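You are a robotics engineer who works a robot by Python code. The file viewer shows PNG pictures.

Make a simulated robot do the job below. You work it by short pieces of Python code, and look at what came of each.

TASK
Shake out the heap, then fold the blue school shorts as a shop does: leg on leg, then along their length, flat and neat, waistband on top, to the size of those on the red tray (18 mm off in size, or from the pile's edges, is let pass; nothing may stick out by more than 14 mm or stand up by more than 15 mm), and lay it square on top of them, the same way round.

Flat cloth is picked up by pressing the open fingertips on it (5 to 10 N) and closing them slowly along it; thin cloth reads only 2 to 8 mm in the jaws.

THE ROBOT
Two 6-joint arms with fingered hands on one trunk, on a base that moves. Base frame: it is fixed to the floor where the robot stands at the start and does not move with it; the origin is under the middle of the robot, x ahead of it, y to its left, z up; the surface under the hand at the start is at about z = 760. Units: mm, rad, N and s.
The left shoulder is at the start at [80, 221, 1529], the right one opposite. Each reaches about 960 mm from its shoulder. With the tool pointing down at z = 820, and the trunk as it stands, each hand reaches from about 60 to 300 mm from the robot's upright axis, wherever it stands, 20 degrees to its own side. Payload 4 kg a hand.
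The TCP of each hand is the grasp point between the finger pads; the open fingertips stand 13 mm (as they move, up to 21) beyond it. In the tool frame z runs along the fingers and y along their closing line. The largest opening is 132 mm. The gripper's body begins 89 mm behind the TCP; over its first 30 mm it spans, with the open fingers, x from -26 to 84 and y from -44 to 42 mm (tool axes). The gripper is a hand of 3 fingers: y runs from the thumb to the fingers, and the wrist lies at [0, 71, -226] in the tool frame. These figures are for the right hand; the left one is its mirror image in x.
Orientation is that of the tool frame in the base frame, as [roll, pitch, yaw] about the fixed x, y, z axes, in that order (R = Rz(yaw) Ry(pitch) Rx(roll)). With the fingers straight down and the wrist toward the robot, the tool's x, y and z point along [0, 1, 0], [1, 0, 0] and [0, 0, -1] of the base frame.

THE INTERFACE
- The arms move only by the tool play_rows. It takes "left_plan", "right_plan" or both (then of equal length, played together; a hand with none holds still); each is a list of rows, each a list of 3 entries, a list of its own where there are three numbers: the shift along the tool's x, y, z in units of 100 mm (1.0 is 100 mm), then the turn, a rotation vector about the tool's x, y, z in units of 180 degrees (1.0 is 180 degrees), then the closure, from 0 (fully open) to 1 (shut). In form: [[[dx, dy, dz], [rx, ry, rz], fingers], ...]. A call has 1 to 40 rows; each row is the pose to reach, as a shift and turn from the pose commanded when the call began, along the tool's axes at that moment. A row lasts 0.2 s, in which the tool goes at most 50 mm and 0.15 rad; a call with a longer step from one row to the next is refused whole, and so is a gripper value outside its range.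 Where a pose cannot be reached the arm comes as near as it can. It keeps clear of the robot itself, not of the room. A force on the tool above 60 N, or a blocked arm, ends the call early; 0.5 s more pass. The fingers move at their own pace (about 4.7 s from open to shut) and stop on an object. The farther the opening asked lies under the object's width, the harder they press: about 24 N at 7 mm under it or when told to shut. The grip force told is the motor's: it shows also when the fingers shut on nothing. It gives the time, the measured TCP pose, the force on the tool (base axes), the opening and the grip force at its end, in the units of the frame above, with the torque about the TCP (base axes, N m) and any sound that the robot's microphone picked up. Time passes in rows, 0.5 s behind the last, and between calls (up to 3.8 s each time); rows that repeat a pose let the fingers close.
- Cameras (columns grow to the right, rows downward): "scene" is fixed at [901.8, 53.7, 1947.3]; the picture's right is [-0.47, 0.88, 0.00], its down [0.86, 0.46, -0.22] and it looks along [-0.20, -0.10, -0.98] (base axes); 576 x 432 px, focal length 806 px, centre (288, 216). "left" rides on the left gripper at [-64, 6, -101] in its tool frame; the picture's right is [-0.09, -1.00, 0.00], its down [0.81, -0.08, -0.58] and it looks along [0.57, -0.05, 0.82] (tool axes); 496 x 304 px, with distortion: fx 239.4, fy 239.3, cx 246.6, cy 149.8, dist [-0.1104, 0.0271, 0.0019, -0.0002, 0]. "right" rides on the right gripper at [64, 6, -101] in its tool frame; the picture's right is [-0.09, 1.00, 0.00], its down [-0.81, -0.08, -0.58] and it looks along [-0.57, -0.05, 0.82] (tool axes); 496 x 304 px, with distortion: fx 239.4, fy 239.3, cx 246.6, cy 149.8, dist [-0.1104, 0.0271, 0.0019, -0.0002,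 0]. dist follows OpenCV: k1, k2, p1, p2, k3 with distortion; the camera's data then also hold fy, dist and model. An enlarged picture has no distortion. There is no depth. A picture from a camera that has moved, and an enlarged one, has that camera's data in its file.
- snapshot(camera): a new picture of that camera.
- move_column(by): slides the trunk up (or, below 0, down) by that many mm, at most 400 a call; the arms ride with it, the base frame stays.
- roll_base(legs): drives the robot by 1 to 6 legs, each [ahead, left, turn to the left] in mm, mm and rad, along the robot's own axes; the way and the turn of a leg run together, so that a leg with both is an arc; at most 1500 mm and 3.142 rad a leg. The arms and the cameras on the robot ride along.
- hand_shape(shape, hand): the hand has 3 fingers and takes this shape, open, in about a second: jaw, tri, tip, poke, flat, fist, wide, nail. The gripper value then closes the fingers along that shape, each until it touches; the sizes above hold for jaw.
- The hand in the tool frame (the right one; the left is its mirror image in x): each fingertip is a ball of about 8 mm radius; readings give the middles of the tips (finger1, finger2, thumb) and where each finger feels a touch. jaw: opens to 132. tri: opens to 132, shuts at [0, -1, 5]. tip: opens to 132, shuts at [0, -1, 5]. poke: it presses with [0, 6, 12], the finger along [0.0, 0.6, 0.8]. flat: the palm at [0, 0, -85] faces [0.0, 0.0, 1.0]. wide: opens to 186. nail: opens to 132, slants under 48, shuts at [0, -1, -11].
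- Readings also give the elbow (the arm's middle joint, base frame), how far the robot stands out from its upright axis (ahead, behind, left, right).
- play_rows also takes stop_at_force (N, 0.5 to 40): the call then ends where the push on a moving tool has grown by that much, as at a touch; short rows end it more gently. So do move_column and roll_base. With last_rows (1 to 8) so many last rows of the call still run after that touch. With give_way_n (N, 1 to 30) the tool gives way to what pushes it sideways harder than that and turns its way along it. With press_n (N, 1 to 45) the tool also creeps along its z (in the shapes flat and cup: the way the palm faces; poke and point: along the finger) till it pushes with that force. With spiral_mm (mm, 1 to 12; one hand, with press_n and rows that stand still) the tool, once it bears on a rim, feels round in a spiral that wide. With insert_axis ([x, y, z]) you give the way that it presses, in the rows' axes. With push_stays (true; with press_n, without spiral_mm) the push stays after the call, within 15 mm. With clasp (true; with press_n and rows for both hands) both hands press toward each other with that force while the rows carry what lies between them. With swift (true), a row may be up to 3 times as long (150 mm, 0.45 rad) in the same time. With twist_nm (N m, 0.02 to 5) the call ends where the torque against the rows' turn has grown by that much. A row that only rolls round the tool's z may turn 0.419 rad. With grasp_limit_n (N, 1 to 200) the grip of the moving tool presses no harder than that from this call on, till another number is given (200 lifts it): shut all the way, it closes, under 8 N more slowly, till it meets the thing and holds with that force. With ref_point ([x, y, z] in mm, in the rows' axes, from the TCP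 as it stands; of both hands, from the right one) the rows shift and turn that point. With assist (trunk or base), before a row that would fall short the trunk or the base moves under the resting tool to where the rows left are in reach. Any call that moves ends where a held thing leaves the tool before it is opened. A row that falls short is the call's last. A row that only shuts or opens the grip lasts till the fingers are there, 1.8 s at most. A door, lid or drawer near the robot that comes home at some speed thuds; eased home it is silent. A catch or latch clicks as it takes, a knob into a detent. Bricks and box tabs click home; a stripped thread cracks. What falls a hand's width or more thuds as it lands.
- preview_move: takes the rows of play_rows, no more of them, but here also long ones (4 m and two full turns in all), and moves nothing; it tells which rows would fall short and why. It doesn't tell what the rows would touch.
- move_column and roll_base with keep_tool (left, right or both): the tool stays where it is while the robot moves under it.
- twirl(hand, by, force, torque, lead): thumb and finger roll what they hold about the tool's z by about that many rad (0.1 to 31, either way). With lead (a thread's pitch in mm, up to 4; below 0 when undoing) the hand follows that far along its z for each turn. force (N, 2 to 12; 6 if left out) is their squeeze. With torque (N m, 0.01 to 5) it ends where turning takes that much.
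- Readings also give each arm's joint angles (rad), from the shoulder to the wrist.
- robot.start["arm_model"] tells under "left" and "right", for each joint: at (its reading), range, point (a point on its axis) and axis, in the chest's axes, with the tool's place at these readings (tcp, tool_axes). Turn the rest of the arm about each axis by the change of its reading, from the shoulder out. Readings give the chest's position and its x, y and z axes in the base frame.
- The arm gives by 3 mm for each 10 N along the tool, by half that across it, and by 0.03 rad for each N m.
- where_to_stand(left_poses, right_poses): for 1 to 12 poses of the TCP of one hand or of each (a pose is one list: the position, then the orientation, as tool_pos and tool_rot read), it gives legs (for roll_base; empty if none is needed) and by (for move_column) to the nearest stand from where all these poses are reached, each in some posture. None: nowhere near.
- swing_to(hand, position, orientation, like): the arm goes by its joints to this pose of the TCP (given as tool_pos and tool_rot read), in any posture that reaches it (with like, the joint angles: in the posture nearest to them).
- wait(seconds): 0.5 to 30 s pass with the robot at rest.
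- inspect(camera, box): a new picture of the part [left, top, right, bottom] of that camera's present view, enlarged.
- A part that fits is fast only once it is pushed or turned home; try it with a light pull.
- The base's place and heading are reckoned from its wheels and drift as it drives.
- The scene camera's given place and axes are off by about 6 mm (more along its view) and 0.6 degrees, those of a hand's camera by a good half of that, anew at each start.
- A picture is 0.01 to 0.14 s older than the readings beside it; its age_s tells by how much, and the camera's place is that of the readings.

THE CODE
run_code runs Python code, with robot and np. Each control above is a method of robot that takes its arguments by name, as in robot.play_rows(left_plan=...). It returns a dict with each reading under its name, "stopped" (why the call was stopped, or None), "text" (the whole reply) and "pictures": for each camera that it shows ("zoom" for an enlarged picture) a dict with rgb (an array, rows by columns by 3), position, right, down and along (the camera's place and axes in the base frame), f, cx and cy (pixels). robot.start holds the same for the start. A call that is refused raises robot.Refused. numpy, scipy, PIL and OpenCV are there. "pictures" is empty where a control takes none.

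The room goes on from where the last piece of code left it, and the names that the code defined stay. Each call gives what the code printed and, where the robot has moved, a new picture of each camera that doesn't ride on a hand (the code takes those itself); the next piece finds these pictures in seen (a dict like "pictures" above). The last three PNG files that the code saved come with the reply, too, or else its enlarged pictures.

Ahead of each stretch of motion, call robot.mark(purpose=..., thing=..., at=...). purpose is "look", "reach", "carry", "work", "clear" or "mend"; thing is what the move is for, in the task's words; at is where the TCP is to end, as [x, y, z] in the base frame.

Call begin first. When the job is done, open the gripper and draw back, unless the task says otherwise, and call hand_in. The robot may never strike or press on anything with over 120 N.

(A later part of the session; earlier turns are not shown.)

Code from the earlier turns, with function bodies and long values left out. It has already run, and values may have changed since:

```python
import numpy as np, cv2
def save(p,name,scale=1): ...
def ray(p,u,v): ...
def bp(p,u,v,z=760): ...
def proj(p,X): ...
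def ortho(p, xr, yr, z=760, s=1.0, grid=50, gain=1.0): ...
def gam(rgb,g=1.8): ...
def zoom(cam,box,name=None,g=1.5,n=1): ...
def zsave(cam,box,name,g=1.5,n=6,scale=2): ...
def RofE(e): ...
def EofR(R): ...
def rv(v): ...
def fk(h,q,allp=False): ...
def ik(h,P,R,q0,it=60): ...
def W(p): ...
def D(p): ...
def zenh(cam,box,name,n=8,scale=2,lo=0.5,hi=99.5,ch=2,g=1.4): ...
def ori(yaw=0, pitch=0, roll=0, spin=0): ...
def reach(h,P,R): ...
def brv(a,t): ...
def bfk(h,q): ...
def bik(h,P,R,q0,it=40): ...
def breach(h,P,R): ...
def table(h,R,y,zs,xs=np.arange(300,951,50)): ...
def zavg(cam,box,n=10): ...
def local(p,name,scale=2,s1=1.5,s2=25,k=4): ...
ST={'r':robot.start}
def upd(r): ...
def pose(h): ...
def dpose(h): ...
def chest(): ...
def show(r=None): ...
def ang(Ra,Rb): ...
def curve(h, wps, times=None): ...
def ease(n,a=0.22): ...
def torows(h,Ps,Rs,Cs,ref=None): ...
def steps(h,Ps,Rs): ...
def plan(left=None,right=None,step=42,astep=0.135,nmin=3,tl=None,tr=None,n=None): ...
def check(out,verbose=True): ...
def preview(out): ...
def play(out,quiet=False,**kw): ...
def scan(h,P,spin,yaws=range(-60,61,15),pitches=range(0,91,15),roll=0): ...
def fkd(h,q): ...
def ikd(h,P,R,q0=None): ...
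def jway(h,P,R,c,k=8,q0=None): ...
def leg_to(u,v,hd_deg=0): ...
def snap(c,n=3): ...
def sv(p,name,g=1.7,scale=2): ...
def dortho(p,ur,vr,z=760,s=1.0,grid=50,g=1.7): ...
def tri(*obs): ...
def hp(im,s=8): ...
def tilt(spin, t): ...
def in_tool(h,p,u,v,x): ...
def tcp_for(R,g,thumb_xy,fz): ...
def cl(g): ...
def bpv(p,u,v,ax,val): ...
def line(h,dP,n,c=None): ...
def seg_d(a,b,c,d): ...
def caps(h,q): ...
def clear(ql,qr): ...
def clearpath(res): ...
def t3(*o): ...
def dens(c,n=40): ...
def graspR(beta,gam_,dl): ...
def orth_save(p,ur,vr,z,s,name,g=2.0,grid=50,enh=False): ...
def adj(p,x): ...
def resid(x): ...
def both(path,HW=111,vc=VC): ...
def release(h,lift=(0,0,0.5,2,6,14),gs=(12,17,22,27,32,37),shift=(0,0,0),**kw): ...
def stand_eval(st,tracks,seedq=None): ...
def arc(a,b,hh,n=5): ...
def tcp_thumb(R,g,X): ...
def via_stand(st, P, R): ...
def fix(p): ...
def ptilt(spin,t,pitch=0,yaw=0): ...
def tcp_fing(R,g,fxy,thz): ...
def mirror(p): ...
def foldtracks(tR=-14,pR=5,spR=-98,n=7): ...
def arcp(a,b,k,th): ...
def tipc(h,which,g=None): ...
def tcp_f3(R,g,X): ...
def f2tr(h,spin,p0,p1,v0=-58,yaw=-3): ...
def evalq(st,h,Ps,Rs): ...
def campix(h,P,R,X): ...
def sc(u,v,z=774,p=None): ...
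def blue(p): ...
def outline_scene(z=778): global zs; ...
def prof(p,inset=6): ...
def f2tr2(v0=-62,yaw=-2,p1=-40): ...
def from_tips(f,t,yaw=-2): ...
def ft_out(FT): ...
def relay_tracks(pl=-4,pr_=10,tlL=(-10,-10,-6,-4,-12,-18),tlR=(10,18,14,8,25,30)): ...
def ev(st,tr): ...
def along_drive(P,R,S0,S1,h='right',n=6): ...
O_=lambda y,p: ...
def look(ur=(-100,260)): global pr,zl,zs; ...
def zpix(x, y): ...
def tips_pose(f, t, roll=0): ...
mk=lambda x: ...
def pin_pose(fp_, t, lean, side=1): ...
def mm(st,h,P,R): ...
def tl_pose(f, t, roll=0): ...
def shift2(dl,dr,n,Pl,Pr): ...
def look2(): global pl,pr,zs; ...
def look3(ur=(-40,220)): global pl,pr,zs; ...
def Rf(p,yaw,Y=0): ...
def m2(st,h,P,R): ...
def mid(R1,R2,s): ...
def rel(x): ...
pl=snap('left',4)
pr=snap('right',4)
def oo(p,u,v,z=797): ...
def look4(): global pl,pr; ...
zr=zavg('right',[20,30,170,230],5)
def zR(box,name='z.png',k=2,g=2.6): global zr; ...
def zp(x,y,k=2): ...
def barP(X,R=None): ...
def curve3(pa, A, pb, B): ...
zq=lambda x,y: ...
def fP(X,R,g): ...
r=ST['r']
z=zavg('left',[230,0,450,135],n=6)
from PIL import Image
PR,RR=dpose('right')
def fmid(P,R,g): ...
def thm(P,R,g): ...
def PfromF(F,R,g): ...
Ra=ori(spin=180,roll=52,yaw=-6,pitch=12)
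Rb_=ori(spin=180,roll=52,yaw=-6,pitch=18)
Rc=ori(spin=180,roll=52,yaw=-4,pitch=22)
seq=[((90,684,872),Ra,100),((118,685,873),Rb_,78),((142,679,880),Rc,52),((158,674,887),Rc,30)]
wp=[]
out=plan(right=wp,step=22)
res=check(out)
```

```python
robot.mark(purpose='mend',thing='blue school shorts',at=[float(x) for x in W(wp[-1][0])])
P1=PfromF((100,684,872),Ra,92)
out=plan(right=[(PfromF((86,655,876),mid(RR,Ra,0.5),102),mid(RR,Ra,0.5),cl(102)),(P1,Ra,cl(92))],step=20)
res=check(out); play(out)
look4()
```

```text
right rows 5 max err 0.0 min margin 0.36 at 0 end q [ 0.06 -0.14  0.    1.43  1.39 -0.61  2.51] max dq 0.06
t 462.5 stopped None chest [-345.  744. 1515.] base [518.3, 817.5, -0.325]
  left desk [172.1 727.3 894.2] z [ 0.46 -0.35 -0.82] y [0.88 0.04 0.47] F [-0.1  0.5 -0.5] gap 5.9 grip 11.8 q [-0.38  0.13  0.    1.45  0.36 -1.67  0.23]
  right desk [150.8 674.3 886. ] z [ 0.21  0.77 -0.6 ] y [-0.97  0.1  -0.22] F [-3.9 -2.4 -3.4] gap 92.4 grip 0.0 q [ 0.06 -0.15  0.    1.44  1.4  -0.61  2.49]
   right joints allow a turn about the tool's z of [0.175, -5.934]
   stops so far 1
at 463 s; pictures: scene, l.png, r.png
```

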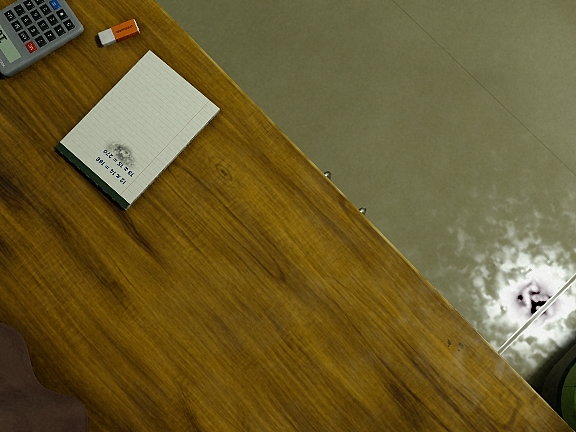

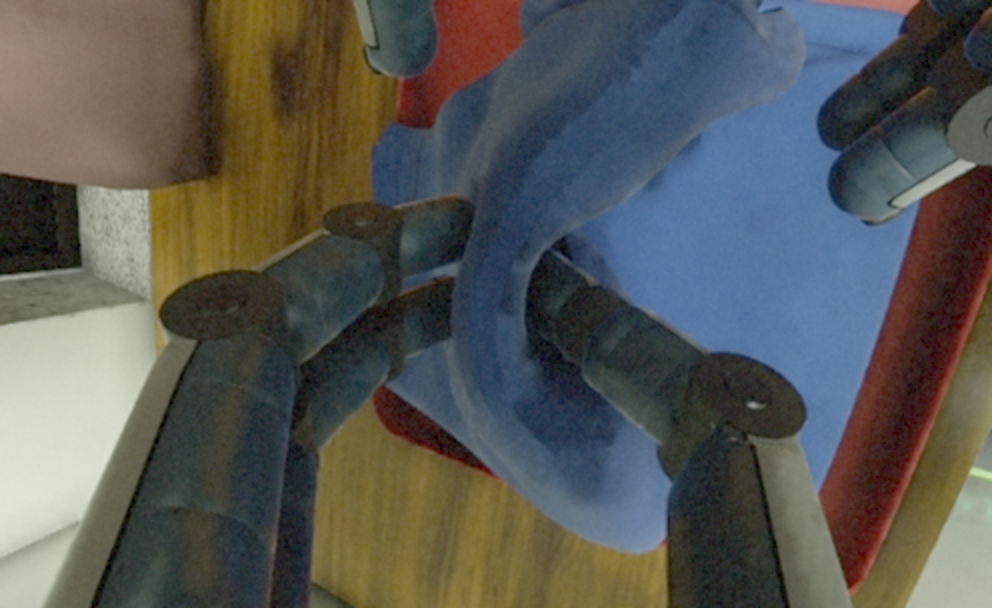

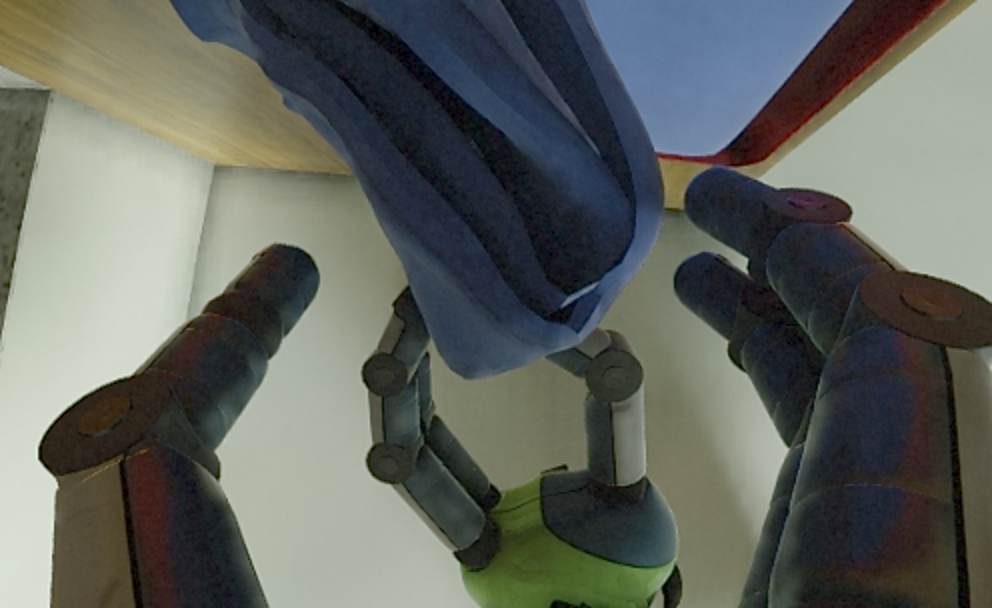

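```python
out=plan(right=wp[1:],step=12)
res=check(out); play(out)
look4()
```

```text
right rows 4 max err 0.0 min margin 0.58 at 0 end q [ 0.08 -0.1   0.    1.37  1.64 -0.66  2.17] max dq 0.13
t 463.9 stopped None chest [-345.  744. 1515.] base [518.3, 817.5, -0.325]
  left desk [172.1 727.3 894.2] z [ 0.46 -0.35 -0.82] y [0.88 0.05 0.47] F [ 0.1  0.4 -0.4] gap 5.9 grip 12.0 q [-0.38  0.13  0.    1.45  0.36 -1.67  0.23]
  right desk [177.2 667.6 898.9] z [ 0.29  0.77 -0.57] y [-0.93  0.07 -0.37] F [-4.1 -1.6 -3.9] gap 39.4 grip 5.4 q [ 0.08 -0.11  0.    1.39  1.63 -0.65  2.18]
   right joints allow a turn about the tool's z of [0.349, -5.585]
   stops so far 1
at 464 s; pictures: scene, l.png, r.png
```

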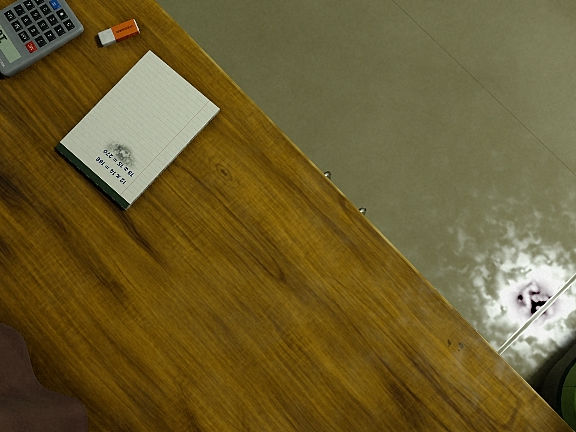

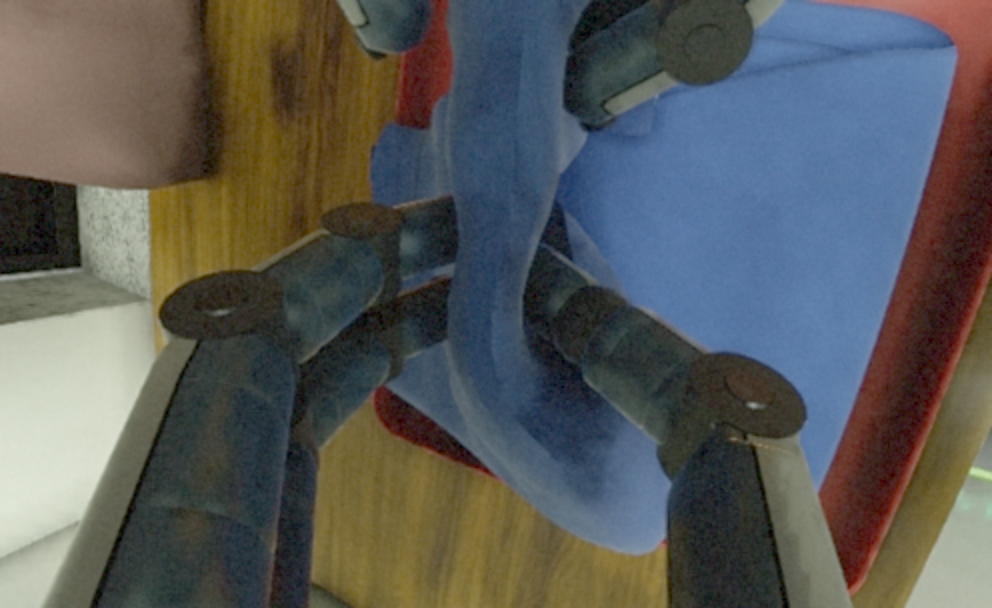

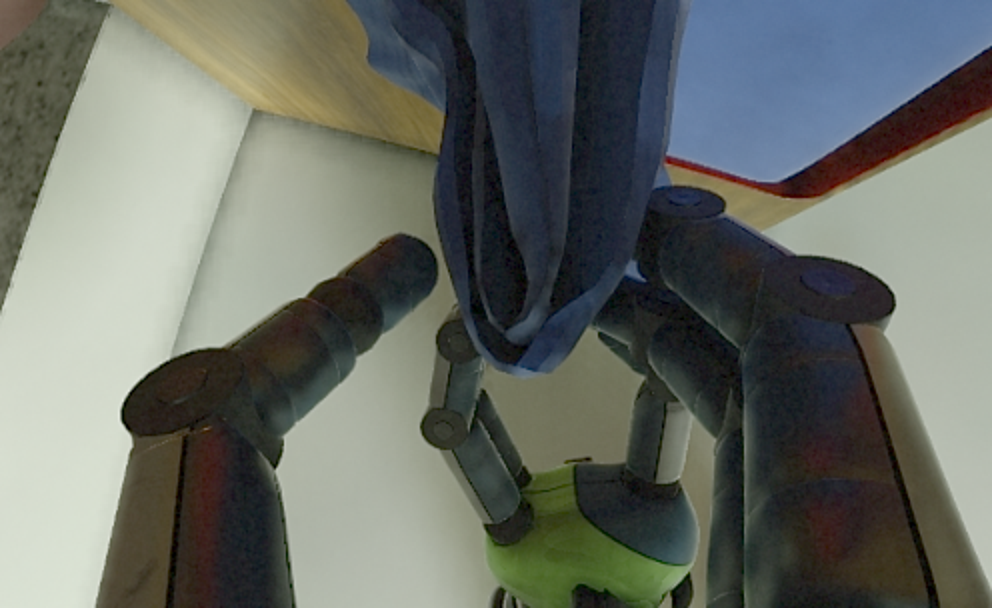

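```python
PR,RR=dpose('right')
Pp=np.array([174,669,897.])
out=plan(right=[(Pp,RR,1.0)],nmin=3)
for k in out: print(k, out[k] if not isinstance(out[k],list) else len(out[k]))
```

```text
right (array([[176.2785158 , 668.02556142, 898.35598291],
       [174.91413508, 668.60905757, 897.54401709],
       [174.        , 669.        , 897.        ]]), array([[[ 0.24500052, -0.92558441,  0.28856239],
        [-0.63514218,  0.07164464,  0.76906531],
        [-0.73250881, -0.37169954, -0.57032473]],

       [[ 0.24500052, -0.92558441,  0.28856239],
        [-0.63514218,  0.07164464,  0.76906531],
        [-0.73250881, -0.37169954, -0.57032473]],

       [[ 0.24500052, -0.92558441,  0.28856239],
        [-0.63514218,  0.07164464,  0.76906531],
        [-0.73250881, -0.37169954, -0.57032473]]]), array([0.83780109, 0.93492618, 1.        ]))
at 464 s; pictures: none, as the robot has not moved
```

```python
Ps,Rs,cs=out['right']
out={'right':(np.vstack([Ps,[Ps[-1]]*4]),np.concatenate([Rs,[Rs[-1]]*4]),np.concatenate([cs,[1.0]*4]))}
play(out,grasp_limit_n=12)
look4()
```

```text
t 466.3 stopped None chest [-345.  744. 1515.] base [518.3, 817.5, -0.325]
  left desk [172.2 727.4 894.1] z [ 0.46 -0.35 -0.82] y [0.88 0.05 0.47] F [-0.   0.3 -0.2] gap 5.9 grip 11.9 q [-0.38  0.13  0.    1.45  0.36 -1.67  0.23]
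  right desk [174.1 669.1 896.6] z [ 0.29  0.77 -0.57] y [-0.93  0.07 -0.37] F [-4.7 -2.  -3.8] gap 12.9 grip 12.3 q [ 0.08 -0.12  0.    1.38  1.64 -0.65  2.17]
   left_mean force [0.26, 0.31, -0.42]
   right_mean force [-5.11, -0.43, -3.7]
   right joints allow a turn about the tool's z of [0.349, -5.585]
   stops so far 1
at 466 s; pictures: scene, l.png, r.png
```

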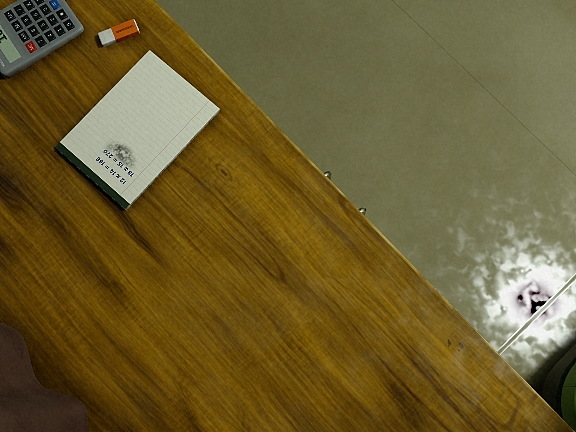

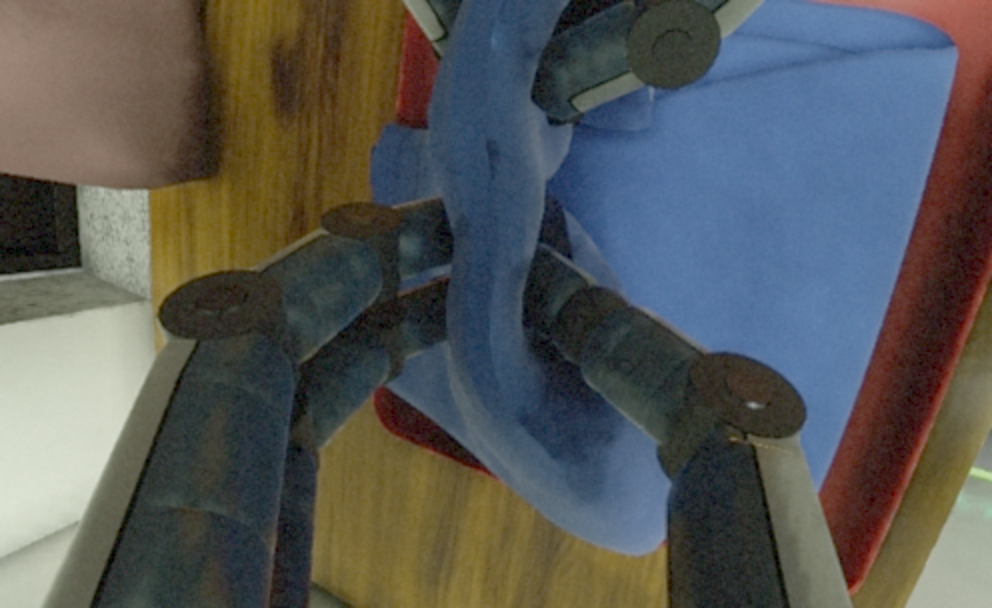

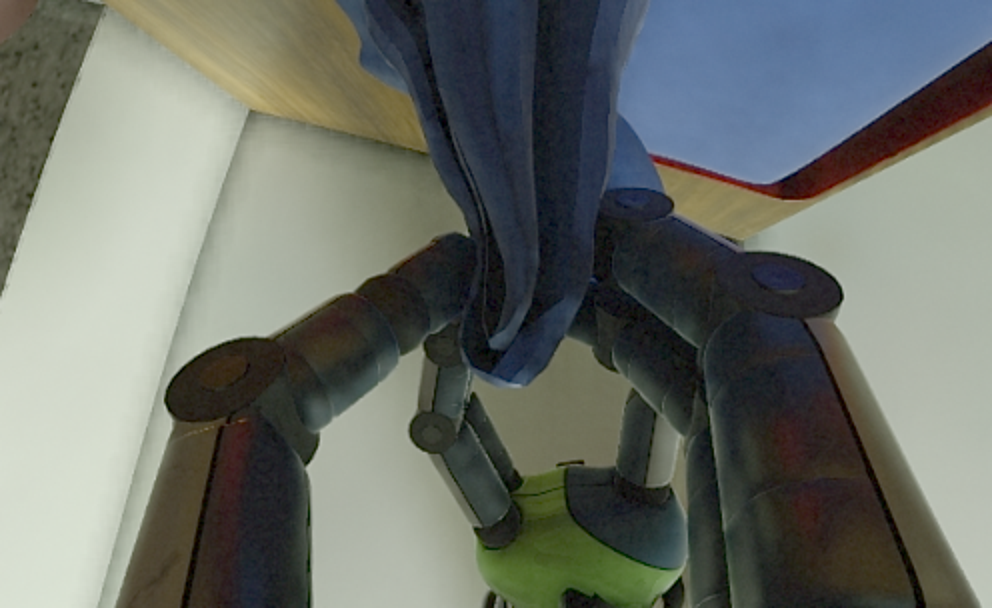

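```python
PL,RL=dpose('left'); PR,RR=dpose('right')
dR=PR-PL; print(dR)
def Rr(p): return ori(spin=180,roll=52,yaw=-4,pitch=p)
Lw=[(np.array([152,727,864.]),Rf(37,-22,3),1.0),(np.array([128,727,840.]),Rf(45,-22,3),1.0)]
Rw=[(Lw[0][0]+dR,Rr(26),1.0),(Lw[1][0]+dR,Rr(30),1.0)]
out=plan(left=Lw,right=Rw,step=14)
res=check(out); print(clearpath(res)); preview(out)
def lowpts(h,P,R,g=8):
    s=1 if h=='right' else -1
    pts={'fk1':(12*s,52,-22),'fk2':(-12*s,52,-22),'fk3':(12*s,58,-55),'tk':(0,-52,-22),'tk2':(0,-58,-55),'cam1':(84*s,42,-89),'cam2':(84*s,-44,-89),'cam3':(84*s,42,-119),'body':(-26*s,42,-89),'body2':(-26*s,-44,-89),'wrist':(0,71,-226)}
    return {k:np.round(P+R@np.array(v,float)).tolist() for k,v in pts.items()}
print(lowpts('left',Lw[1][0],Lw[1][1])); print(lowpts('right',Rw[1][0],Rw[1][1]))
```

```text
[  1.97291568 -58.26180227   2.5       ]
left rows 7 max err 0.0 min margin 0.37 at 0 end q [-0.5  -0.08  0.    1.46  0.24 -1.2   0.21] max dq 0.09
right rows 7 max err 0.0 min margin 0.80 at 6 end q [ 0.1  -0.14  0.    1.16  2.06 -0.78  1.61] max dq 0.11
arm gap (11, 'fing2', 'fing2') at 0 end (11, 'fing2', 'fing2')
None
every row is in reach
left fingertips at the last pose, as now bent (base frame): [[962.0, 630.0, 848.0], [974.0, 650.0, 841.0], [953.0, 645.0, 831.0]]
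right fingertips at the last pose, as now bent (base frame): [[936.0, 587.0, 826.0], [932.0, 605.0, 842.0], [951.0, 587.0, 846.0]]
{'fk1': [147.0, 725.0, 894.0], 'fk2': [152.0, 748.0, 888.0], 'fk3': [129.0, 737.0, 920.0], 'tk': [76.0, 733.0, 818.0], 'tk2': [50.0, 744.0, 835.0], 'cam1': [79.0, 680.0, 950.0], 'cam2': [19.0, 677.0, 889.0], 'cam3': [59.0, 690.0, 970.0], 'body': [103.0, 783.0, 921.0], 'body2': [43.0, 780.0, 860.0], 'wrist': [26.0, 806.0, 1038.0]}
{'fk1': [81.0, 647.0, 820.0], 'fk2': [73.0, 663.0, 836.0], 'fk3': [64.0, 622.0, 835.0], 'tk': [167.0, 649.0, 880.0], 'tk2': [160.0, 623.0, 901.0], 'cam1': [91.0, 549.0, 812.0], 'cam2': [165.0, 544.0, 855.0], 'cam3': [80.0, 526.0, 828.0], 'body': [52.0, 620.0, 887.0], 'body2': [127.0, 615.0, 930.0], 'wrist': [-13.0, 500.0, 927.0]}
at 466 s; pictures: scene
```

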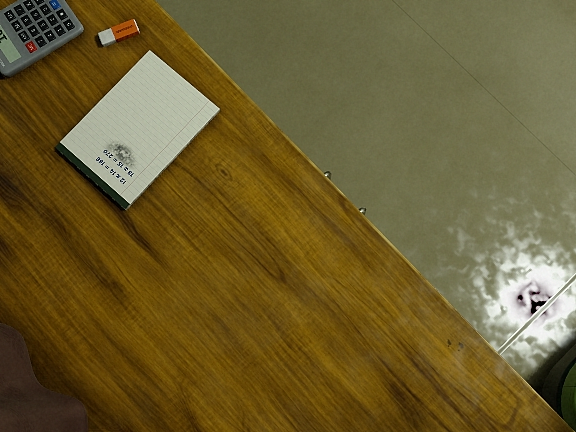

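```python
robot.mark(purpose='mend',thing='blue school shorts',at=[float(x) for x in W(Lw[-1][0])])
play(out)
look4()
```

```text
t 468.3 stopped None chest [-345.  744. 1515.] base [518.3, 817.5, -0.325]
  left desk [127.9 726.5 840.4] z [ 0.67 -0.34 -0.66] y [0.71 0.04 0.7 ] F [1.9 0.1 1.1] gap 5.9 grip 12.0 q [-0.5  -0.09  0.    1.48  0.24 -1.2   0.22]
  right desk [130.2 668.7 842.5] z [ 0.36  0.77 -0.53] y [-0.86  0.06 -0.5 ] F [-4.8 -1.8 -4.1] gap 12.9 grip 11.5 q [ 0.1  -0.15  0.    1.17  2.07 -0.78  1.6 ]
   left joints allow a turn about the tool's z of [3.491, -2.443]
   right joints allow a turn about the tool's z of [0.524, -5.236]
   stops so far 1
at 468 s; pictures: scene, l.png, r.png
```

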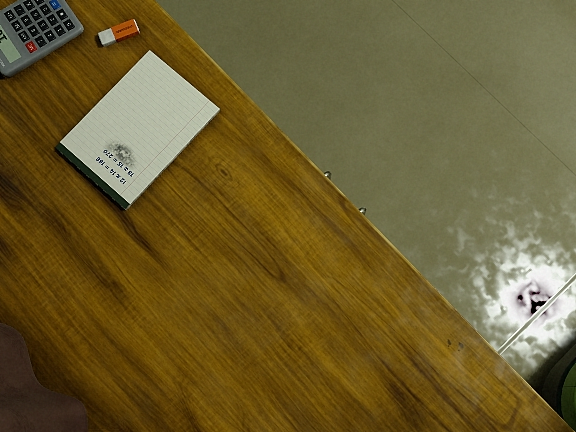

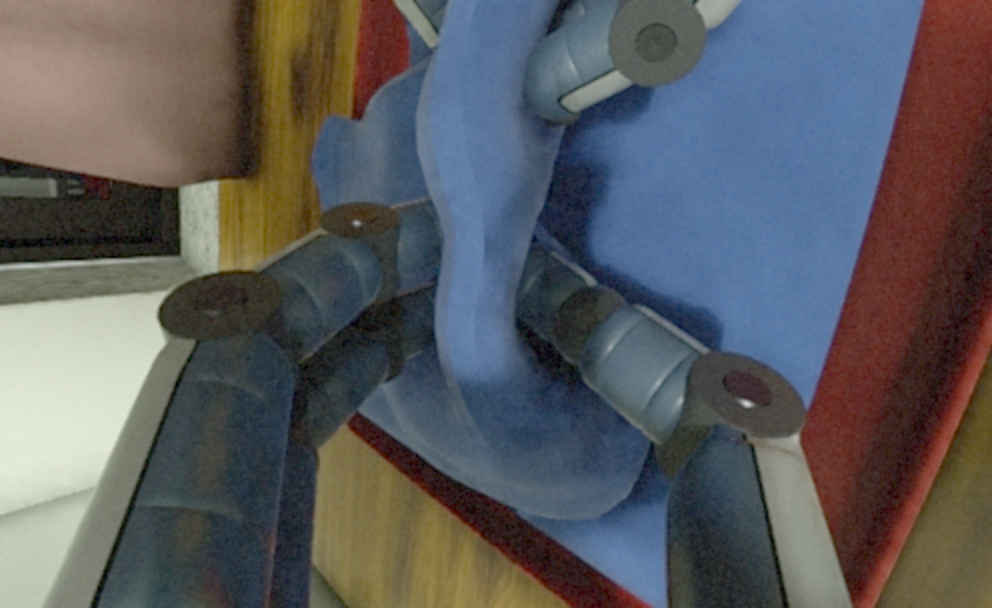

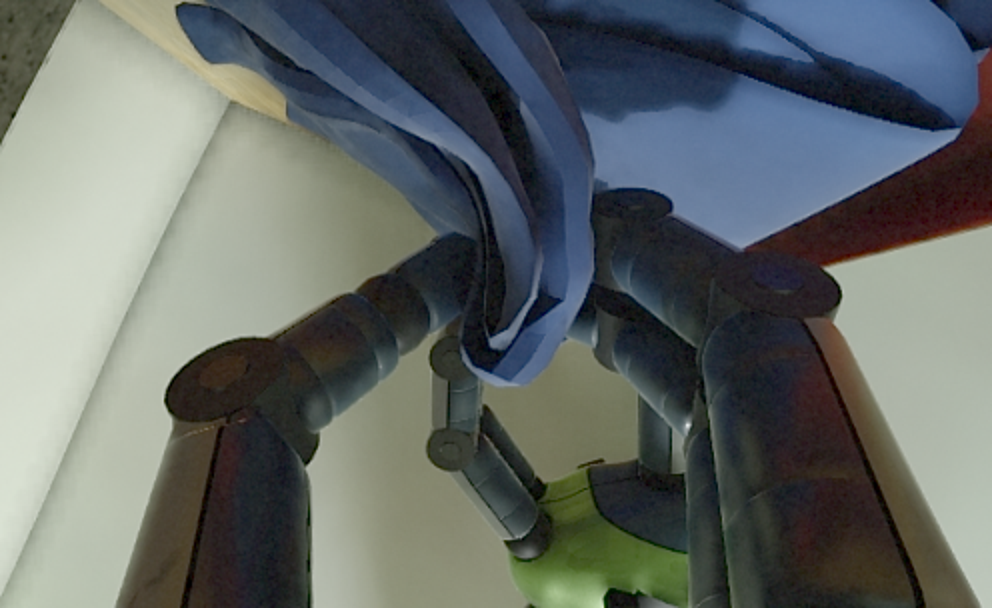

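```python
PL,RL=dpose('left')
print(np.round(bp(pl,640/2,470/2,805)) if False else '')
X0=PL+RL@np.array([0,-10.6,4.7]); print('thumb',X0)
print(tcp_thumb(RL,6,X0),tcp_thumb(RL,28,X0))
R1=Rf(47,-22,3)
seq=[(X0+np.array([2,3,-1]),RL,22),(X0+np.array([4,12,-2]),RL,28),(X0+np.array([8,40,-4]),R1,28),(X0+np.array([10,66,-5]),R1,28)]
Lw=[(tcp_thumb(R,g,X),R,cl(g)) for X,R,g in seq]
for w in Lw: print(np.round(w[0]),w[2])
out=plan(left=Lw,step=9)
print(np.round(out['left'][0]),np.round(out['left'][2],2))
res=check(out); print(clearpath(res)); preview(out)
print(lowpts('left',Lw[-1][0],Lw[-1][1]))
for z in (800,815,830): print(z,oo(pl,640,470,z) , oo(pl,560,515,z))
```

```text
0],
        [ 86,  64,  48],
        ...,
        [ 54,   8,   4],
        [ 56,  10,   7],
        [ 56,  12,   9]],

       [[ 86,  62,  48],
        [ 86,  64,  48],
        [ 86,  62,  46],
        ...,
        [ 54,   8,   4],
        [ 55,   9,   5],
        [ 55,   9,   6]],

       [[ 84,  63,  48],
        [ 83,  60,  44],
        [ 85,  62,  47],
        ...,
        [ 56,  10,   6],
        [ 54,  10,   6],
        [ 56,  11,   7]],

       ...,

       [[136, 147, 119],
        [136, 147, 119],
        [136, 147, 120],
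        ...,
        [ 50,  40,  14],
        [ 51,  40,  14],
        [ 49,  39,  14]],

       [[134, 145, 118],
        [135, 145, 120],
        [134, 146, 121],
        ...,
        [ 50,  40,  13],
        [ 50,  39,  14],
        [ 49,  39,  14]],

       [[134, 143, 118],
        [134, 143, 119],
        [134, 145, 120],
        ...,
        [ 46,  37,  12],
        [ 50,  39,  15],
        [ 51,  40,  15]]], shape=(304, 496, 3), dtype=uint8), 'avg': array([[[ 90.  ,  65.25,  52.5 ],
        [ 87.75,  63.75,  50.  ],
        [ 86.25,  63.75,  48.5 ],
        ...,
        [ 54.25,   8.  ,   4.5 ],
        [ 55.5 ,  10.5 ,   6.75],
        [ 56.  ,  12.25,   9.  ]],

       [[ 86.  ,  62.5 ,  48.25],
        [ 86.25,  63.75,  47.5 ],
        [ 85.75,  61.75,  46.  ],
        ...,
        [ 54.5 ,   8.25,   3.75],
        [ 54.75,   8.75,   4.75],
        [ 55.25,   9.  ,   6.5 ]],

       [[ 84.5 ,  62.75,  47.75],
        [ 83.  ,  60.5 ,  44.5 ],
        [ 85.25,  62.25,  47.25],
        ...,
        [ 55.5 ,  10.  ,   5.75],
        [ 54.5 ,  10.  ,   6.  ],
        [ 55.5 ,  11.  ,   6.75]],

       ...,

       [[136.25, 147.25, 119.25],
        [136.  , 146.75, 119.  ],
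        [135.75, 147.  , 119.75],
        ...,
        [ 49.75,  40.5 ,  13.75],
        [ 50.75,  40.  ,  14.5 ],
        [ 49.25,  39.25,  14.5 ]],

       [[133.75, 144.75, 118.  ],
        [134.75, 144.75, 119.5 ],
        [134.5 , 145.75, 121.  ],
        ...,
        [ 49.5 ,  40.  ,  13.25],
        [ 49.5 ,  39.  ,  13.75],
        [ 48.75,  38.75,  14.  ]],

       [[134.5 , 143.25, 118.5 ],
        [133.5 , 143.  , 119.25],
        [133.75, 144.75, 120.25],
        ...,
        [ 46.25,  37.25,  11.75],
        [ 50.25,  39.  ,  15.25],
        [ 51.  ,  40.  ,  15.25]]], shape=(304, 496, 3))}, (np.float64(168.6908687622888), np.float64(-89.84606100731185)))
830 ({'position': array([877.3, 644.8, 928. ]), 'right': array([-0.7285,  0.1172, -0.675 ]), 'down': array([0.0607, 0.9924, 0.1068]), 'along': array([ 0.6824,  0.0369, -0.7301]), 'f': 239.4, 'cx': 246.6, 'cy': 149.8, 'fy': 239.3, 'dist': array([-0.1104,  0.0271,  0.0019, -0.0002,  0.    ]), 'model': 'radial', 'age_s': 0.034, 'rgb': array([[[ 90,  65,  52],
        [ 88,  64,  50],
        [ 86,  64,  48],
        ...,
        [ 54,   8,   4],
        [ 56,  10,   7],
        [ 56,  12,   9]],

       [[ 86,  62,  48],
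        [ 86,  64,  48],
        [ 86,  62,  46],
        ...,
        [ 54,   8,   4],
        [ 55,   9,   5],
        [ 55,   9,   6]],

       [[ 84,  63,  48],
        [ 83,  60,  44],
        [ 85,  62,  47],
        ...,
        [ 56,  10,   6],
        [ 54,  10,   6],
        [ 56,  11,   7]],

       ...,

       [[136, 147, 119],
        [136, 147, 119],
        [136, 147, 120],
        ...,
        [ 50,  40,  14],
        [ 51,  40,  14],
        [ 49,  39,  14]],

       [[134, 145, 118],
        [135, 145, 120],
        [134, 146, 121],
        ...,
        [ 50,  40,  13],
        [ 50,  39,  14],
        [ 49,  39,  14]],

       [[134, 143, 118],
        [134, 143, 119],
        [134, 145, 120],
        ...,
        [ 46,  37,  12],
        [ 50,  39,  15],
        [ 51,  40,  15]]], shape=(304, 496, 3), dtype=uint8), 'avg': array([[[ 90.  ,  65.25,  52.5 ],
        [ 87.75,  63.75,  50.  ],
        [ 86.25,  63.75,  48.5 ],
        ...,
        [ 54.25,   8.  ,   4.5 ],
        [ 55.5 ,  10.5 ,   6.75],
        [ 56.  ,  12.25,   9.  ]],

       [[ 86.  ,  62.5 ,  48.25],
        [ 86.25,  63.75,  47.5 ],
        [ 85.75,  61.75,  46.  ],
        ...,
        [ 54.5 ,   8.25,   3.75],
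        [ 54.75,   8.75,   4.75],
        [ 55.25,   9.  ,   6.5 ]],

       [[ 84.5 ,  62.75,  47.75],
        [ 83.  ,  60.5 ,  44.5 ],
        [ 85.25,  62.25,  47.25],
        ...,
        [ 55.5 ,  10.  ,   5.75],
        [ 54.5 ,  10.  ,   6.  ],
        [ 55.5 ,  11.  ,   6.75]],

       ...,

       [[136.25, 147.25, 119.25],
        [136.  , 146.75, 119.  ],
        [135.75, 147.  , 119.75],
        ...,
        [ 49.75,  40.5 ,  13.75],
        [ 50.75,  40.  ,  14.5 ],
        [ 49.25,  39.25,  14.5 ]],

       [[133.75, 144.75, 118.  ],
        [134.75, 144.75, 119.5 ],
        [134.5 , 145.75, 121.  ],
        ...,
        [ 49.5 ,  40.  ,  13.25],
        [ 49.5 ,  39.  ,  13.75],
        [ 48.75,  38.75,  14.  ]],

       [[134.5 , 143.25, 118.5 ],
        [133.5 , 143.  , 119.25],
        [133.75, 144.75, 120.25],
        ...,
        [ 46.25,  37.25,  11.75],
        [ 50.25,  39.  ,  15.25],
        [ 51.  ,  40.  ,  15.25]]], shape=(304, 496, 3))}, (np.float64(126.45084735498489), np.float64(-126.62622680255197))) ({'position': array([877.3, 644.8, 928. ]), 'right': array([-0.7285,  0.1172, -0.675 ]), 'down': array([0.0607, 0.9924, 0.1068]), 'along': array([ 0.6824,  0.0369, -0.7301]), 'f': 239.4, 'cx': 246.6, 'cy': 149.8, 'fy': 239.3, 'dist': array([-0.1104,  0.0271,  0.0019, -0.0002,  0.    ]), 'model': 'radial', 'age_s': 0.034, 'rgb': array([[[ 90,  65,  52],
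        [ 88,  64,  50],
        [ 86,  64,  48],
        ...,
        [ 54,   8,   4],
        [ 56,  10,   7],
        [ 56,  12,   9]],

       [[ 86,  62,  48],
        [ 86,  64,  48],
        [ 86,  62,  46],
        ...,
        [ 54,   8,   4],
        [ 55,   9,   5],
        [ 55,   9,   6]],

       [[ 84,  63,  48],
        [ 83,  60,  44],
        [ 85,  62,  47],
        ...,
        [ 56,  10,   6],
        [ 54,  10,   6],
        [ 56,  11,   7]],

       ...,

       [[136, 147, 119],
        [136, 147, 119],
        [136, 147, 120],
        ...,
        [ 50,  40,  14],
        [ 51,  40,  14],
        [ 49,  39,  14]],

       [[134, 145, 118],
        [135, 145, 120],
        [134, 146, 121],
        ...,
        [ 50,  40,  13],
        [ 50,  39,  14],
        [ 49,  39,  14]],

       [[134, 143, 118],
        [134, 143, 119],
        [134, 145, 120],
        ...,
        [ 46,  37,  12],
        [ 50,  39,  15],
        [ 51,  40,  15]]], shape=(304, 496, 3), dtype=uint8), 'avg': array([[[ 90.  ,  65.25,  52.5 ],
        [ 87.75,  63.75,  50.  ],
        [ 86.25,  63.75,  48.5 ],
        ...,
        [ 54.25,   8.  ,   4.5 ],
        [ 55.5 ,  10.5 ,   6.75],
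        [ 56.  ,  12.25,   9.  ]],

       [[ 86.  ,  62.5 ,  48.25],
        [ 86.25,  63.75,  47.5 ],
        [ 85.75,  61.75,  46.  ],
        ...,
        [ 54.5 ,   8.25,   3.75],
        [ 54.75,   8.75,   4.75],
        [ 55.25,   9.  ,   6.5 ]],

       [[ 84.5 ,  62.75,  47.75],
        [ 83.  ,  60.5 ,  44.5 ],
        [ 85.25,  62.25,  47.25],
        ...,
        [ 55.5 ,  10.  ,   5.75],
        [ 54.5 ,  10.  ,   6.  ],
        [ 55.5 ,  11.  ,   6.75]],

       ...,

       [[136.25, 147.25, 119.25],
        [136.  , 146.75, 119.  ],
        [135.75, 147.  , 119.75],
        ...,
        [ 49.75,  40.5 ,  13.75],
        [ 50.75,  40.  ,  14.5 ],
        [ 49.25,  39.25,  14.5 ]],

       [[133.75, 144.75, 118.  ],
        [134.75, 144.75, 119.5 ],
        [134.5 , 145.75, 121.  ],
        ...,
        [ 49.5 ,  40.  ,  13.25],
        [ 49.5 ,  39.  ,  13.75],
        [ 48.75,  38.75,  14.  ]],

       [[134.5 , 143.25, 118.5 ],
        [133.5 , 143.  , 119.25],
        [133.75, 144.75, 120.25],
        ...,
        [ 46.25,  37.25,  11.75],
        [ 50.25,  39.  ,  15.25],
        [ 51.  ,  40.  ,  15.25]]], shape=(304, 496, 3))}, (np.float64(147.41647957598263), np.float64(-98.3158800023885)))
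at 468 s; pictures: scene
```

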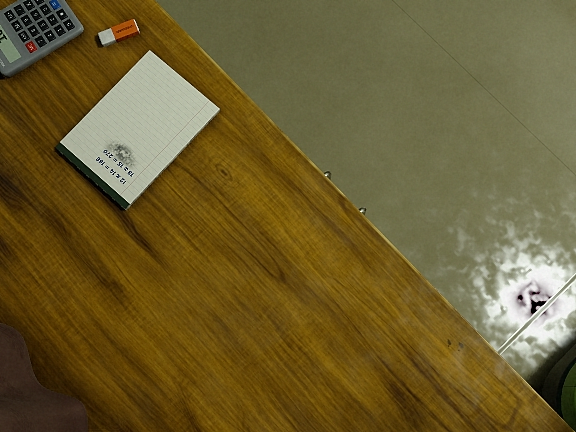

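```python
print('thumb',np.round(X0))
for w in Lw: print(np.round(w[0]),round(w[2],2))
print(np.round(out['left'][0]).tolist(),np.round(out['left'][2],2))
res=check(out); print(clearpath(res))
print(lowpts('left',Lw[-1][0],Lw[-1][1]))
for z in (800,815,830): print(z,np.round(bp(pl,320,235,z)),np.round(bp(pl,280,257,z)))
```

```text
thumb [124. 724. 830.]
[137. 730. 845.] 0.83
[141. 739. 847.] 0.79
[144. 767. 845.] 0.79
[146. 793. 844.] 0.79
[[130.0, 727.0, 842.0], [134.0, 728.0, 844.0], [139.0, 734.0, 846.0], [141.0, 742.0, 846.0], [143.0, 751.0, 846.0], [143.0, 760.0, 845.0], [144.0, 768.0, 845.0], [145.0, 777.0, 845.0], [146.0, 785.0, 844.0], [146.0, 791.0, 844.0], [146.0, 793.0, 844.0]] [0.97 0.89 0.81 0.79 0.79 0.79 0.79 0.79 0.79 0.79 0.79]
left rows 11 max err 0.0 min margin 0.78 at 3 end q [-0.3  -0.12  0.    1.5   0.26 -1.22  0.01] max dq 0.03
arm gap (13, 'fing2', 'fing2') at 0 end (80, 'fing2', 'fing2')
None
{'fk1': [163.0, 791.0, 899.0], 'fk2': [169.0, 813.0, 893.0], 'fk3': [145.0, 802.0, 924.0], 'tk': [95.0, 798.0, 820.0], 'tk2': [68.0, 809.0, 836.0], 'cam1': [94.0, 745.0, 952.0], 'cam2': [35.0, 742.0, 890.0], 'cam3': [73.0, 755.0, 971.0], 'body': [118.0, 849.0, 924.0], 'body2': [60.0, 846.0, 861.0], 'wrist': [37.0, 872.0, 1039.0]}
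800 [945. 706. 800.] [977. 728. 800.]
815 [937. 699. 815.] [965. 719. 815.]
830 [929. 692. 830.] [954. 709. 830.]
at 468 s; pictures: none, as the robot has not moved
```

```python
Ps,Rs,cs=out['left']
Ps=np.vstack([Ps[:1],(Ps[0]+Ps[1])/2,Ps[1:2],(Ps[1]+Ps[2])/2,Ps[2:]]); Rs=np.concatenate([Rs[:1],Rs[:1],Rs[1:2],Rs[1:2],Rs[2:]]); cs=np.full(len(Ps),cl(28))
out2={'left':(Ps,Rs,cs)}
robot.mark(purpose='mend',thing='blue school shorts',at=[float(x) for x in W(Ps[-1])])
play(out2)
look4()
```

```text
t 471.2 stopped None chest [-346.  744. 1515.] base [518.3, 817.5, -0.325]
  left desk [145.1 792.6 844.2] z [ 0.7  -0.34 -0.63] y [0.68 0.04 0.73] F [-0.1 -0.8  0.3] gap 28.9 grip 0.0 q [-0.3  -0.13  0.    1.52  0.26 -1.22  0.01]
  right desk [130.4 669.  842.7] z [ 0.36  0.77 -0.53] y [-0.86  0.06 -0.5 ] F [-4.4 -1.2 -3.8] gap 12.9 grip 11.8 q [ 0.1  -0.15  0.    1.17  2.07 -0.78  1.6 ]
   left joints allow a turn about the tool's z of [3.142, -2.618]
   stops so far 1
at 471 s; pictures: scene, l.png, r.png
```

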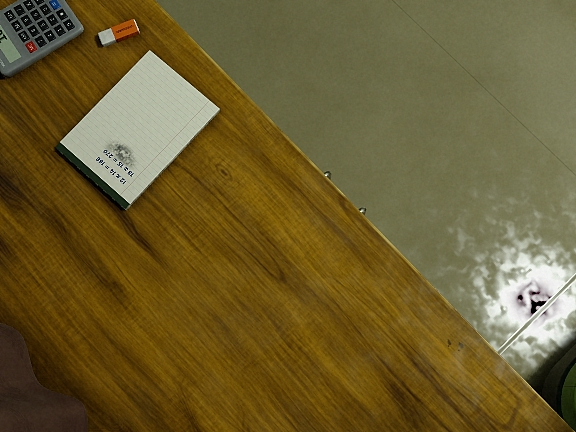

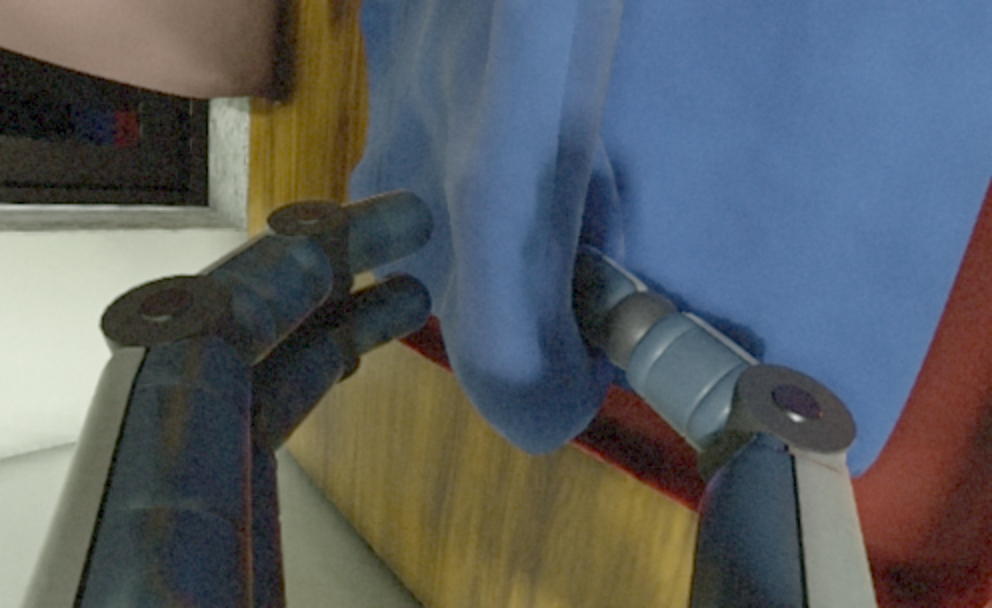

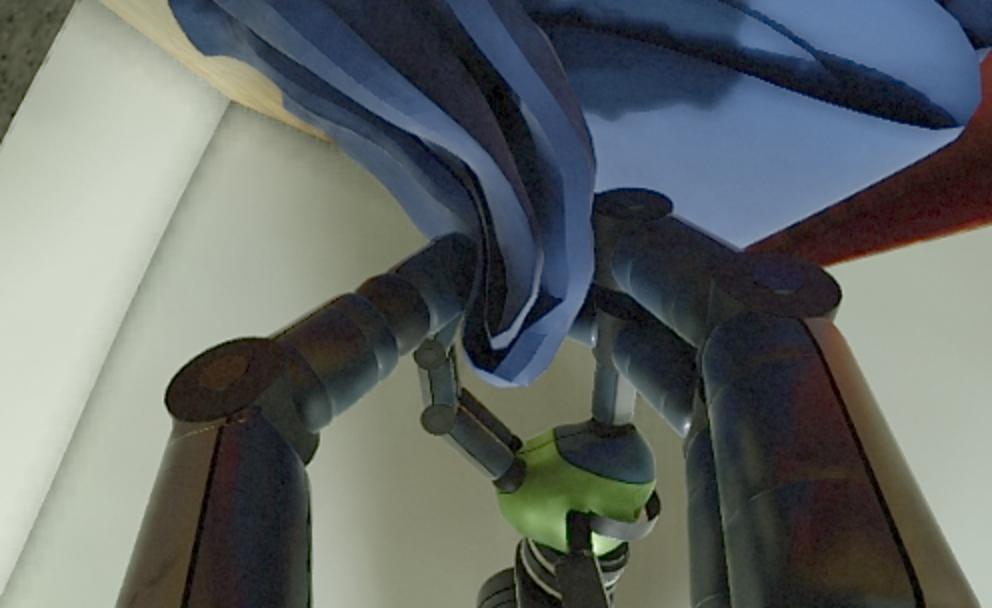

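```python
PL,RL=dpose('left')
X1=X0+np.array([10,66,-5])
X2=X1+np.array([1,9,1])
gs=[26,22,17,12,8,6,6,6]
Xs=[X1+(X2-X1)*min(1,(i+1)/2) for i in range(len(gs))]
Ps=np.array([tcp_thumb(R1,g,X) for g,X in zip(gs,Xs)]); 
cs=np.array([cl(26),cl(20),cl(14),1,1,1,1,1.])
out={'left':(Ps,np.array([R1]*len(gs)),cs)}
play(out,grasp_limit_n=12)
look4()
```

```text
t 473.3 stopped None chest [-346.  744. 1515.] base [518.3, 817.5, -0.325]
  left desk [139.7 801.3 836.8] z [ 0.7  -0.34 -0.63] y [0.68 0.04 0.73] F [ 0.  -1.   1.4] gap 0.0 grip 10.7 q [-0.28 -0.15  0.    1.51  0.27 -1.2  -0.02]
  right desk [130.2 669.1 842.6] z [ 0.36  0.76 -0.53] y [-0.86  0.06 -0.5 ] F [-4.4 -1.1 -4.2] gap 12.9 grip 12.0 q [ 0.1  -0.15  0.    1.17  2.07 -0.78  1.6 ]
   left_mean force [-0.32, -1.02, 1.38]
   right_mean force [-4.54, 0.34, -4.1]
   left joints allow a turn about the tool's z of [3.142, -2.793]
   stops so far 1
at 473 s; pictures: scene, l.png, r.png
```

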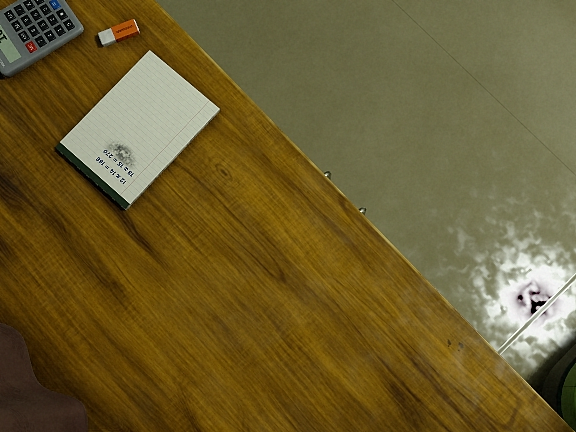

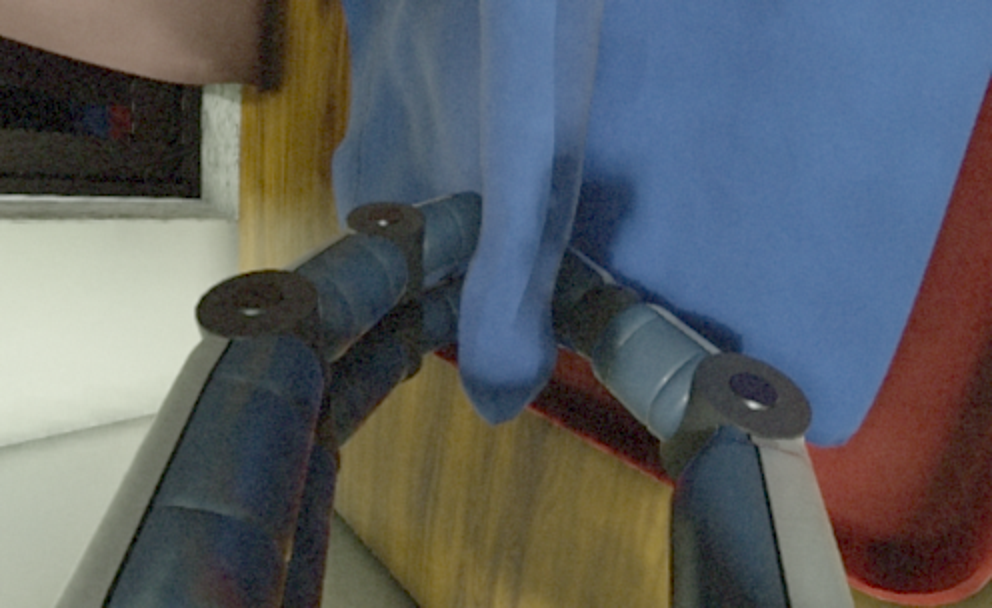

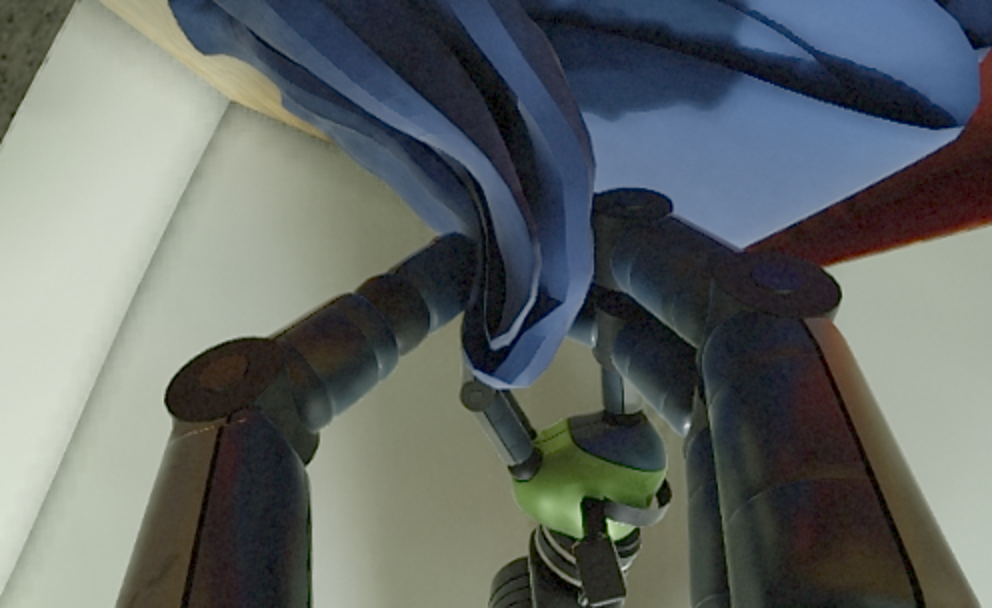

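```python
print(ST['r']['text'][:1800])
z=zavg('left',[170,70,340,225],n=8); zl=z
Image.fromarray(gam(z['avg'].astype(np.uint8),2.2)).resize((z['rgb'].shape[1]*2,z['rgb'].shape[0]*2),Image.LANCZOS).save('zl.png')
```

```text
clock: 473.3
left_tool_pos: [994.2, 711.5, 836.8]
left_tool_rot: [2.282, 0.259, 1.001]
left_ft_force: [-0.3, -1.0, 1.4]
left_mean force: [-0.32, -1.02, 1.38]
left_ft_torque: [0.12, 0.1, 0.05]
left_finger_gap: 0.0
left_grip_force: 10.7
left_shape: jaw
left_fingertips: [[-12.2, 6.8, 6.8], [12.5, 7.4, 7.0], [0.1, -15.1, 6.3]]
left_joint angles: [-0.283, -0.147, 0.0, 1.51, 0.267, -1.197, -0.016]
left_elbow: [648.0, 1010.0, 1139.0]
right_tool_pos: [942.0, 589.6, 842.6]
right_tool_rot: [-2.385, 0.748, -1.402]
right_ft_force: [-4.5, 0.4, -4.2]
right_mean force: [-4.54, 0.34, -4.1]
right_ft_torque: [0.38, -0.82, -0.37]
right_finger_gap: 12.9
right_grip_force: 12.0
right_shape: jaw
right_fingertips: [[12.8, 12.2, 3.5], [-12.1, 13.6, 3.9], [-0.8, -9.2, 2.1]]
right_joint angles: [0.096, -0.15, 0.0, 1.171, 2.066, -0.782, 1.604]
right_elbow: [503.0, 590.0, 1139.0]
left joints allow a turn about the tool's z of: [3.142, -2.793]
trunk travel left (down, up): [-767.0, 73.0]
robot x, y, heading: [518.3, 817.5, -0.325]
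stands out: [520.0, 290.0, 310.0, 310.0]
chest position: [516.6, 816.2, 1515.2]
chest axes: [[0.947, -0.3213, -0.0012], [0.3213, 0.947, 0.0002], [0.0011, -0.0006, 1.0]]
stops so far: 1
at 473 s; pictures: zl.png
```

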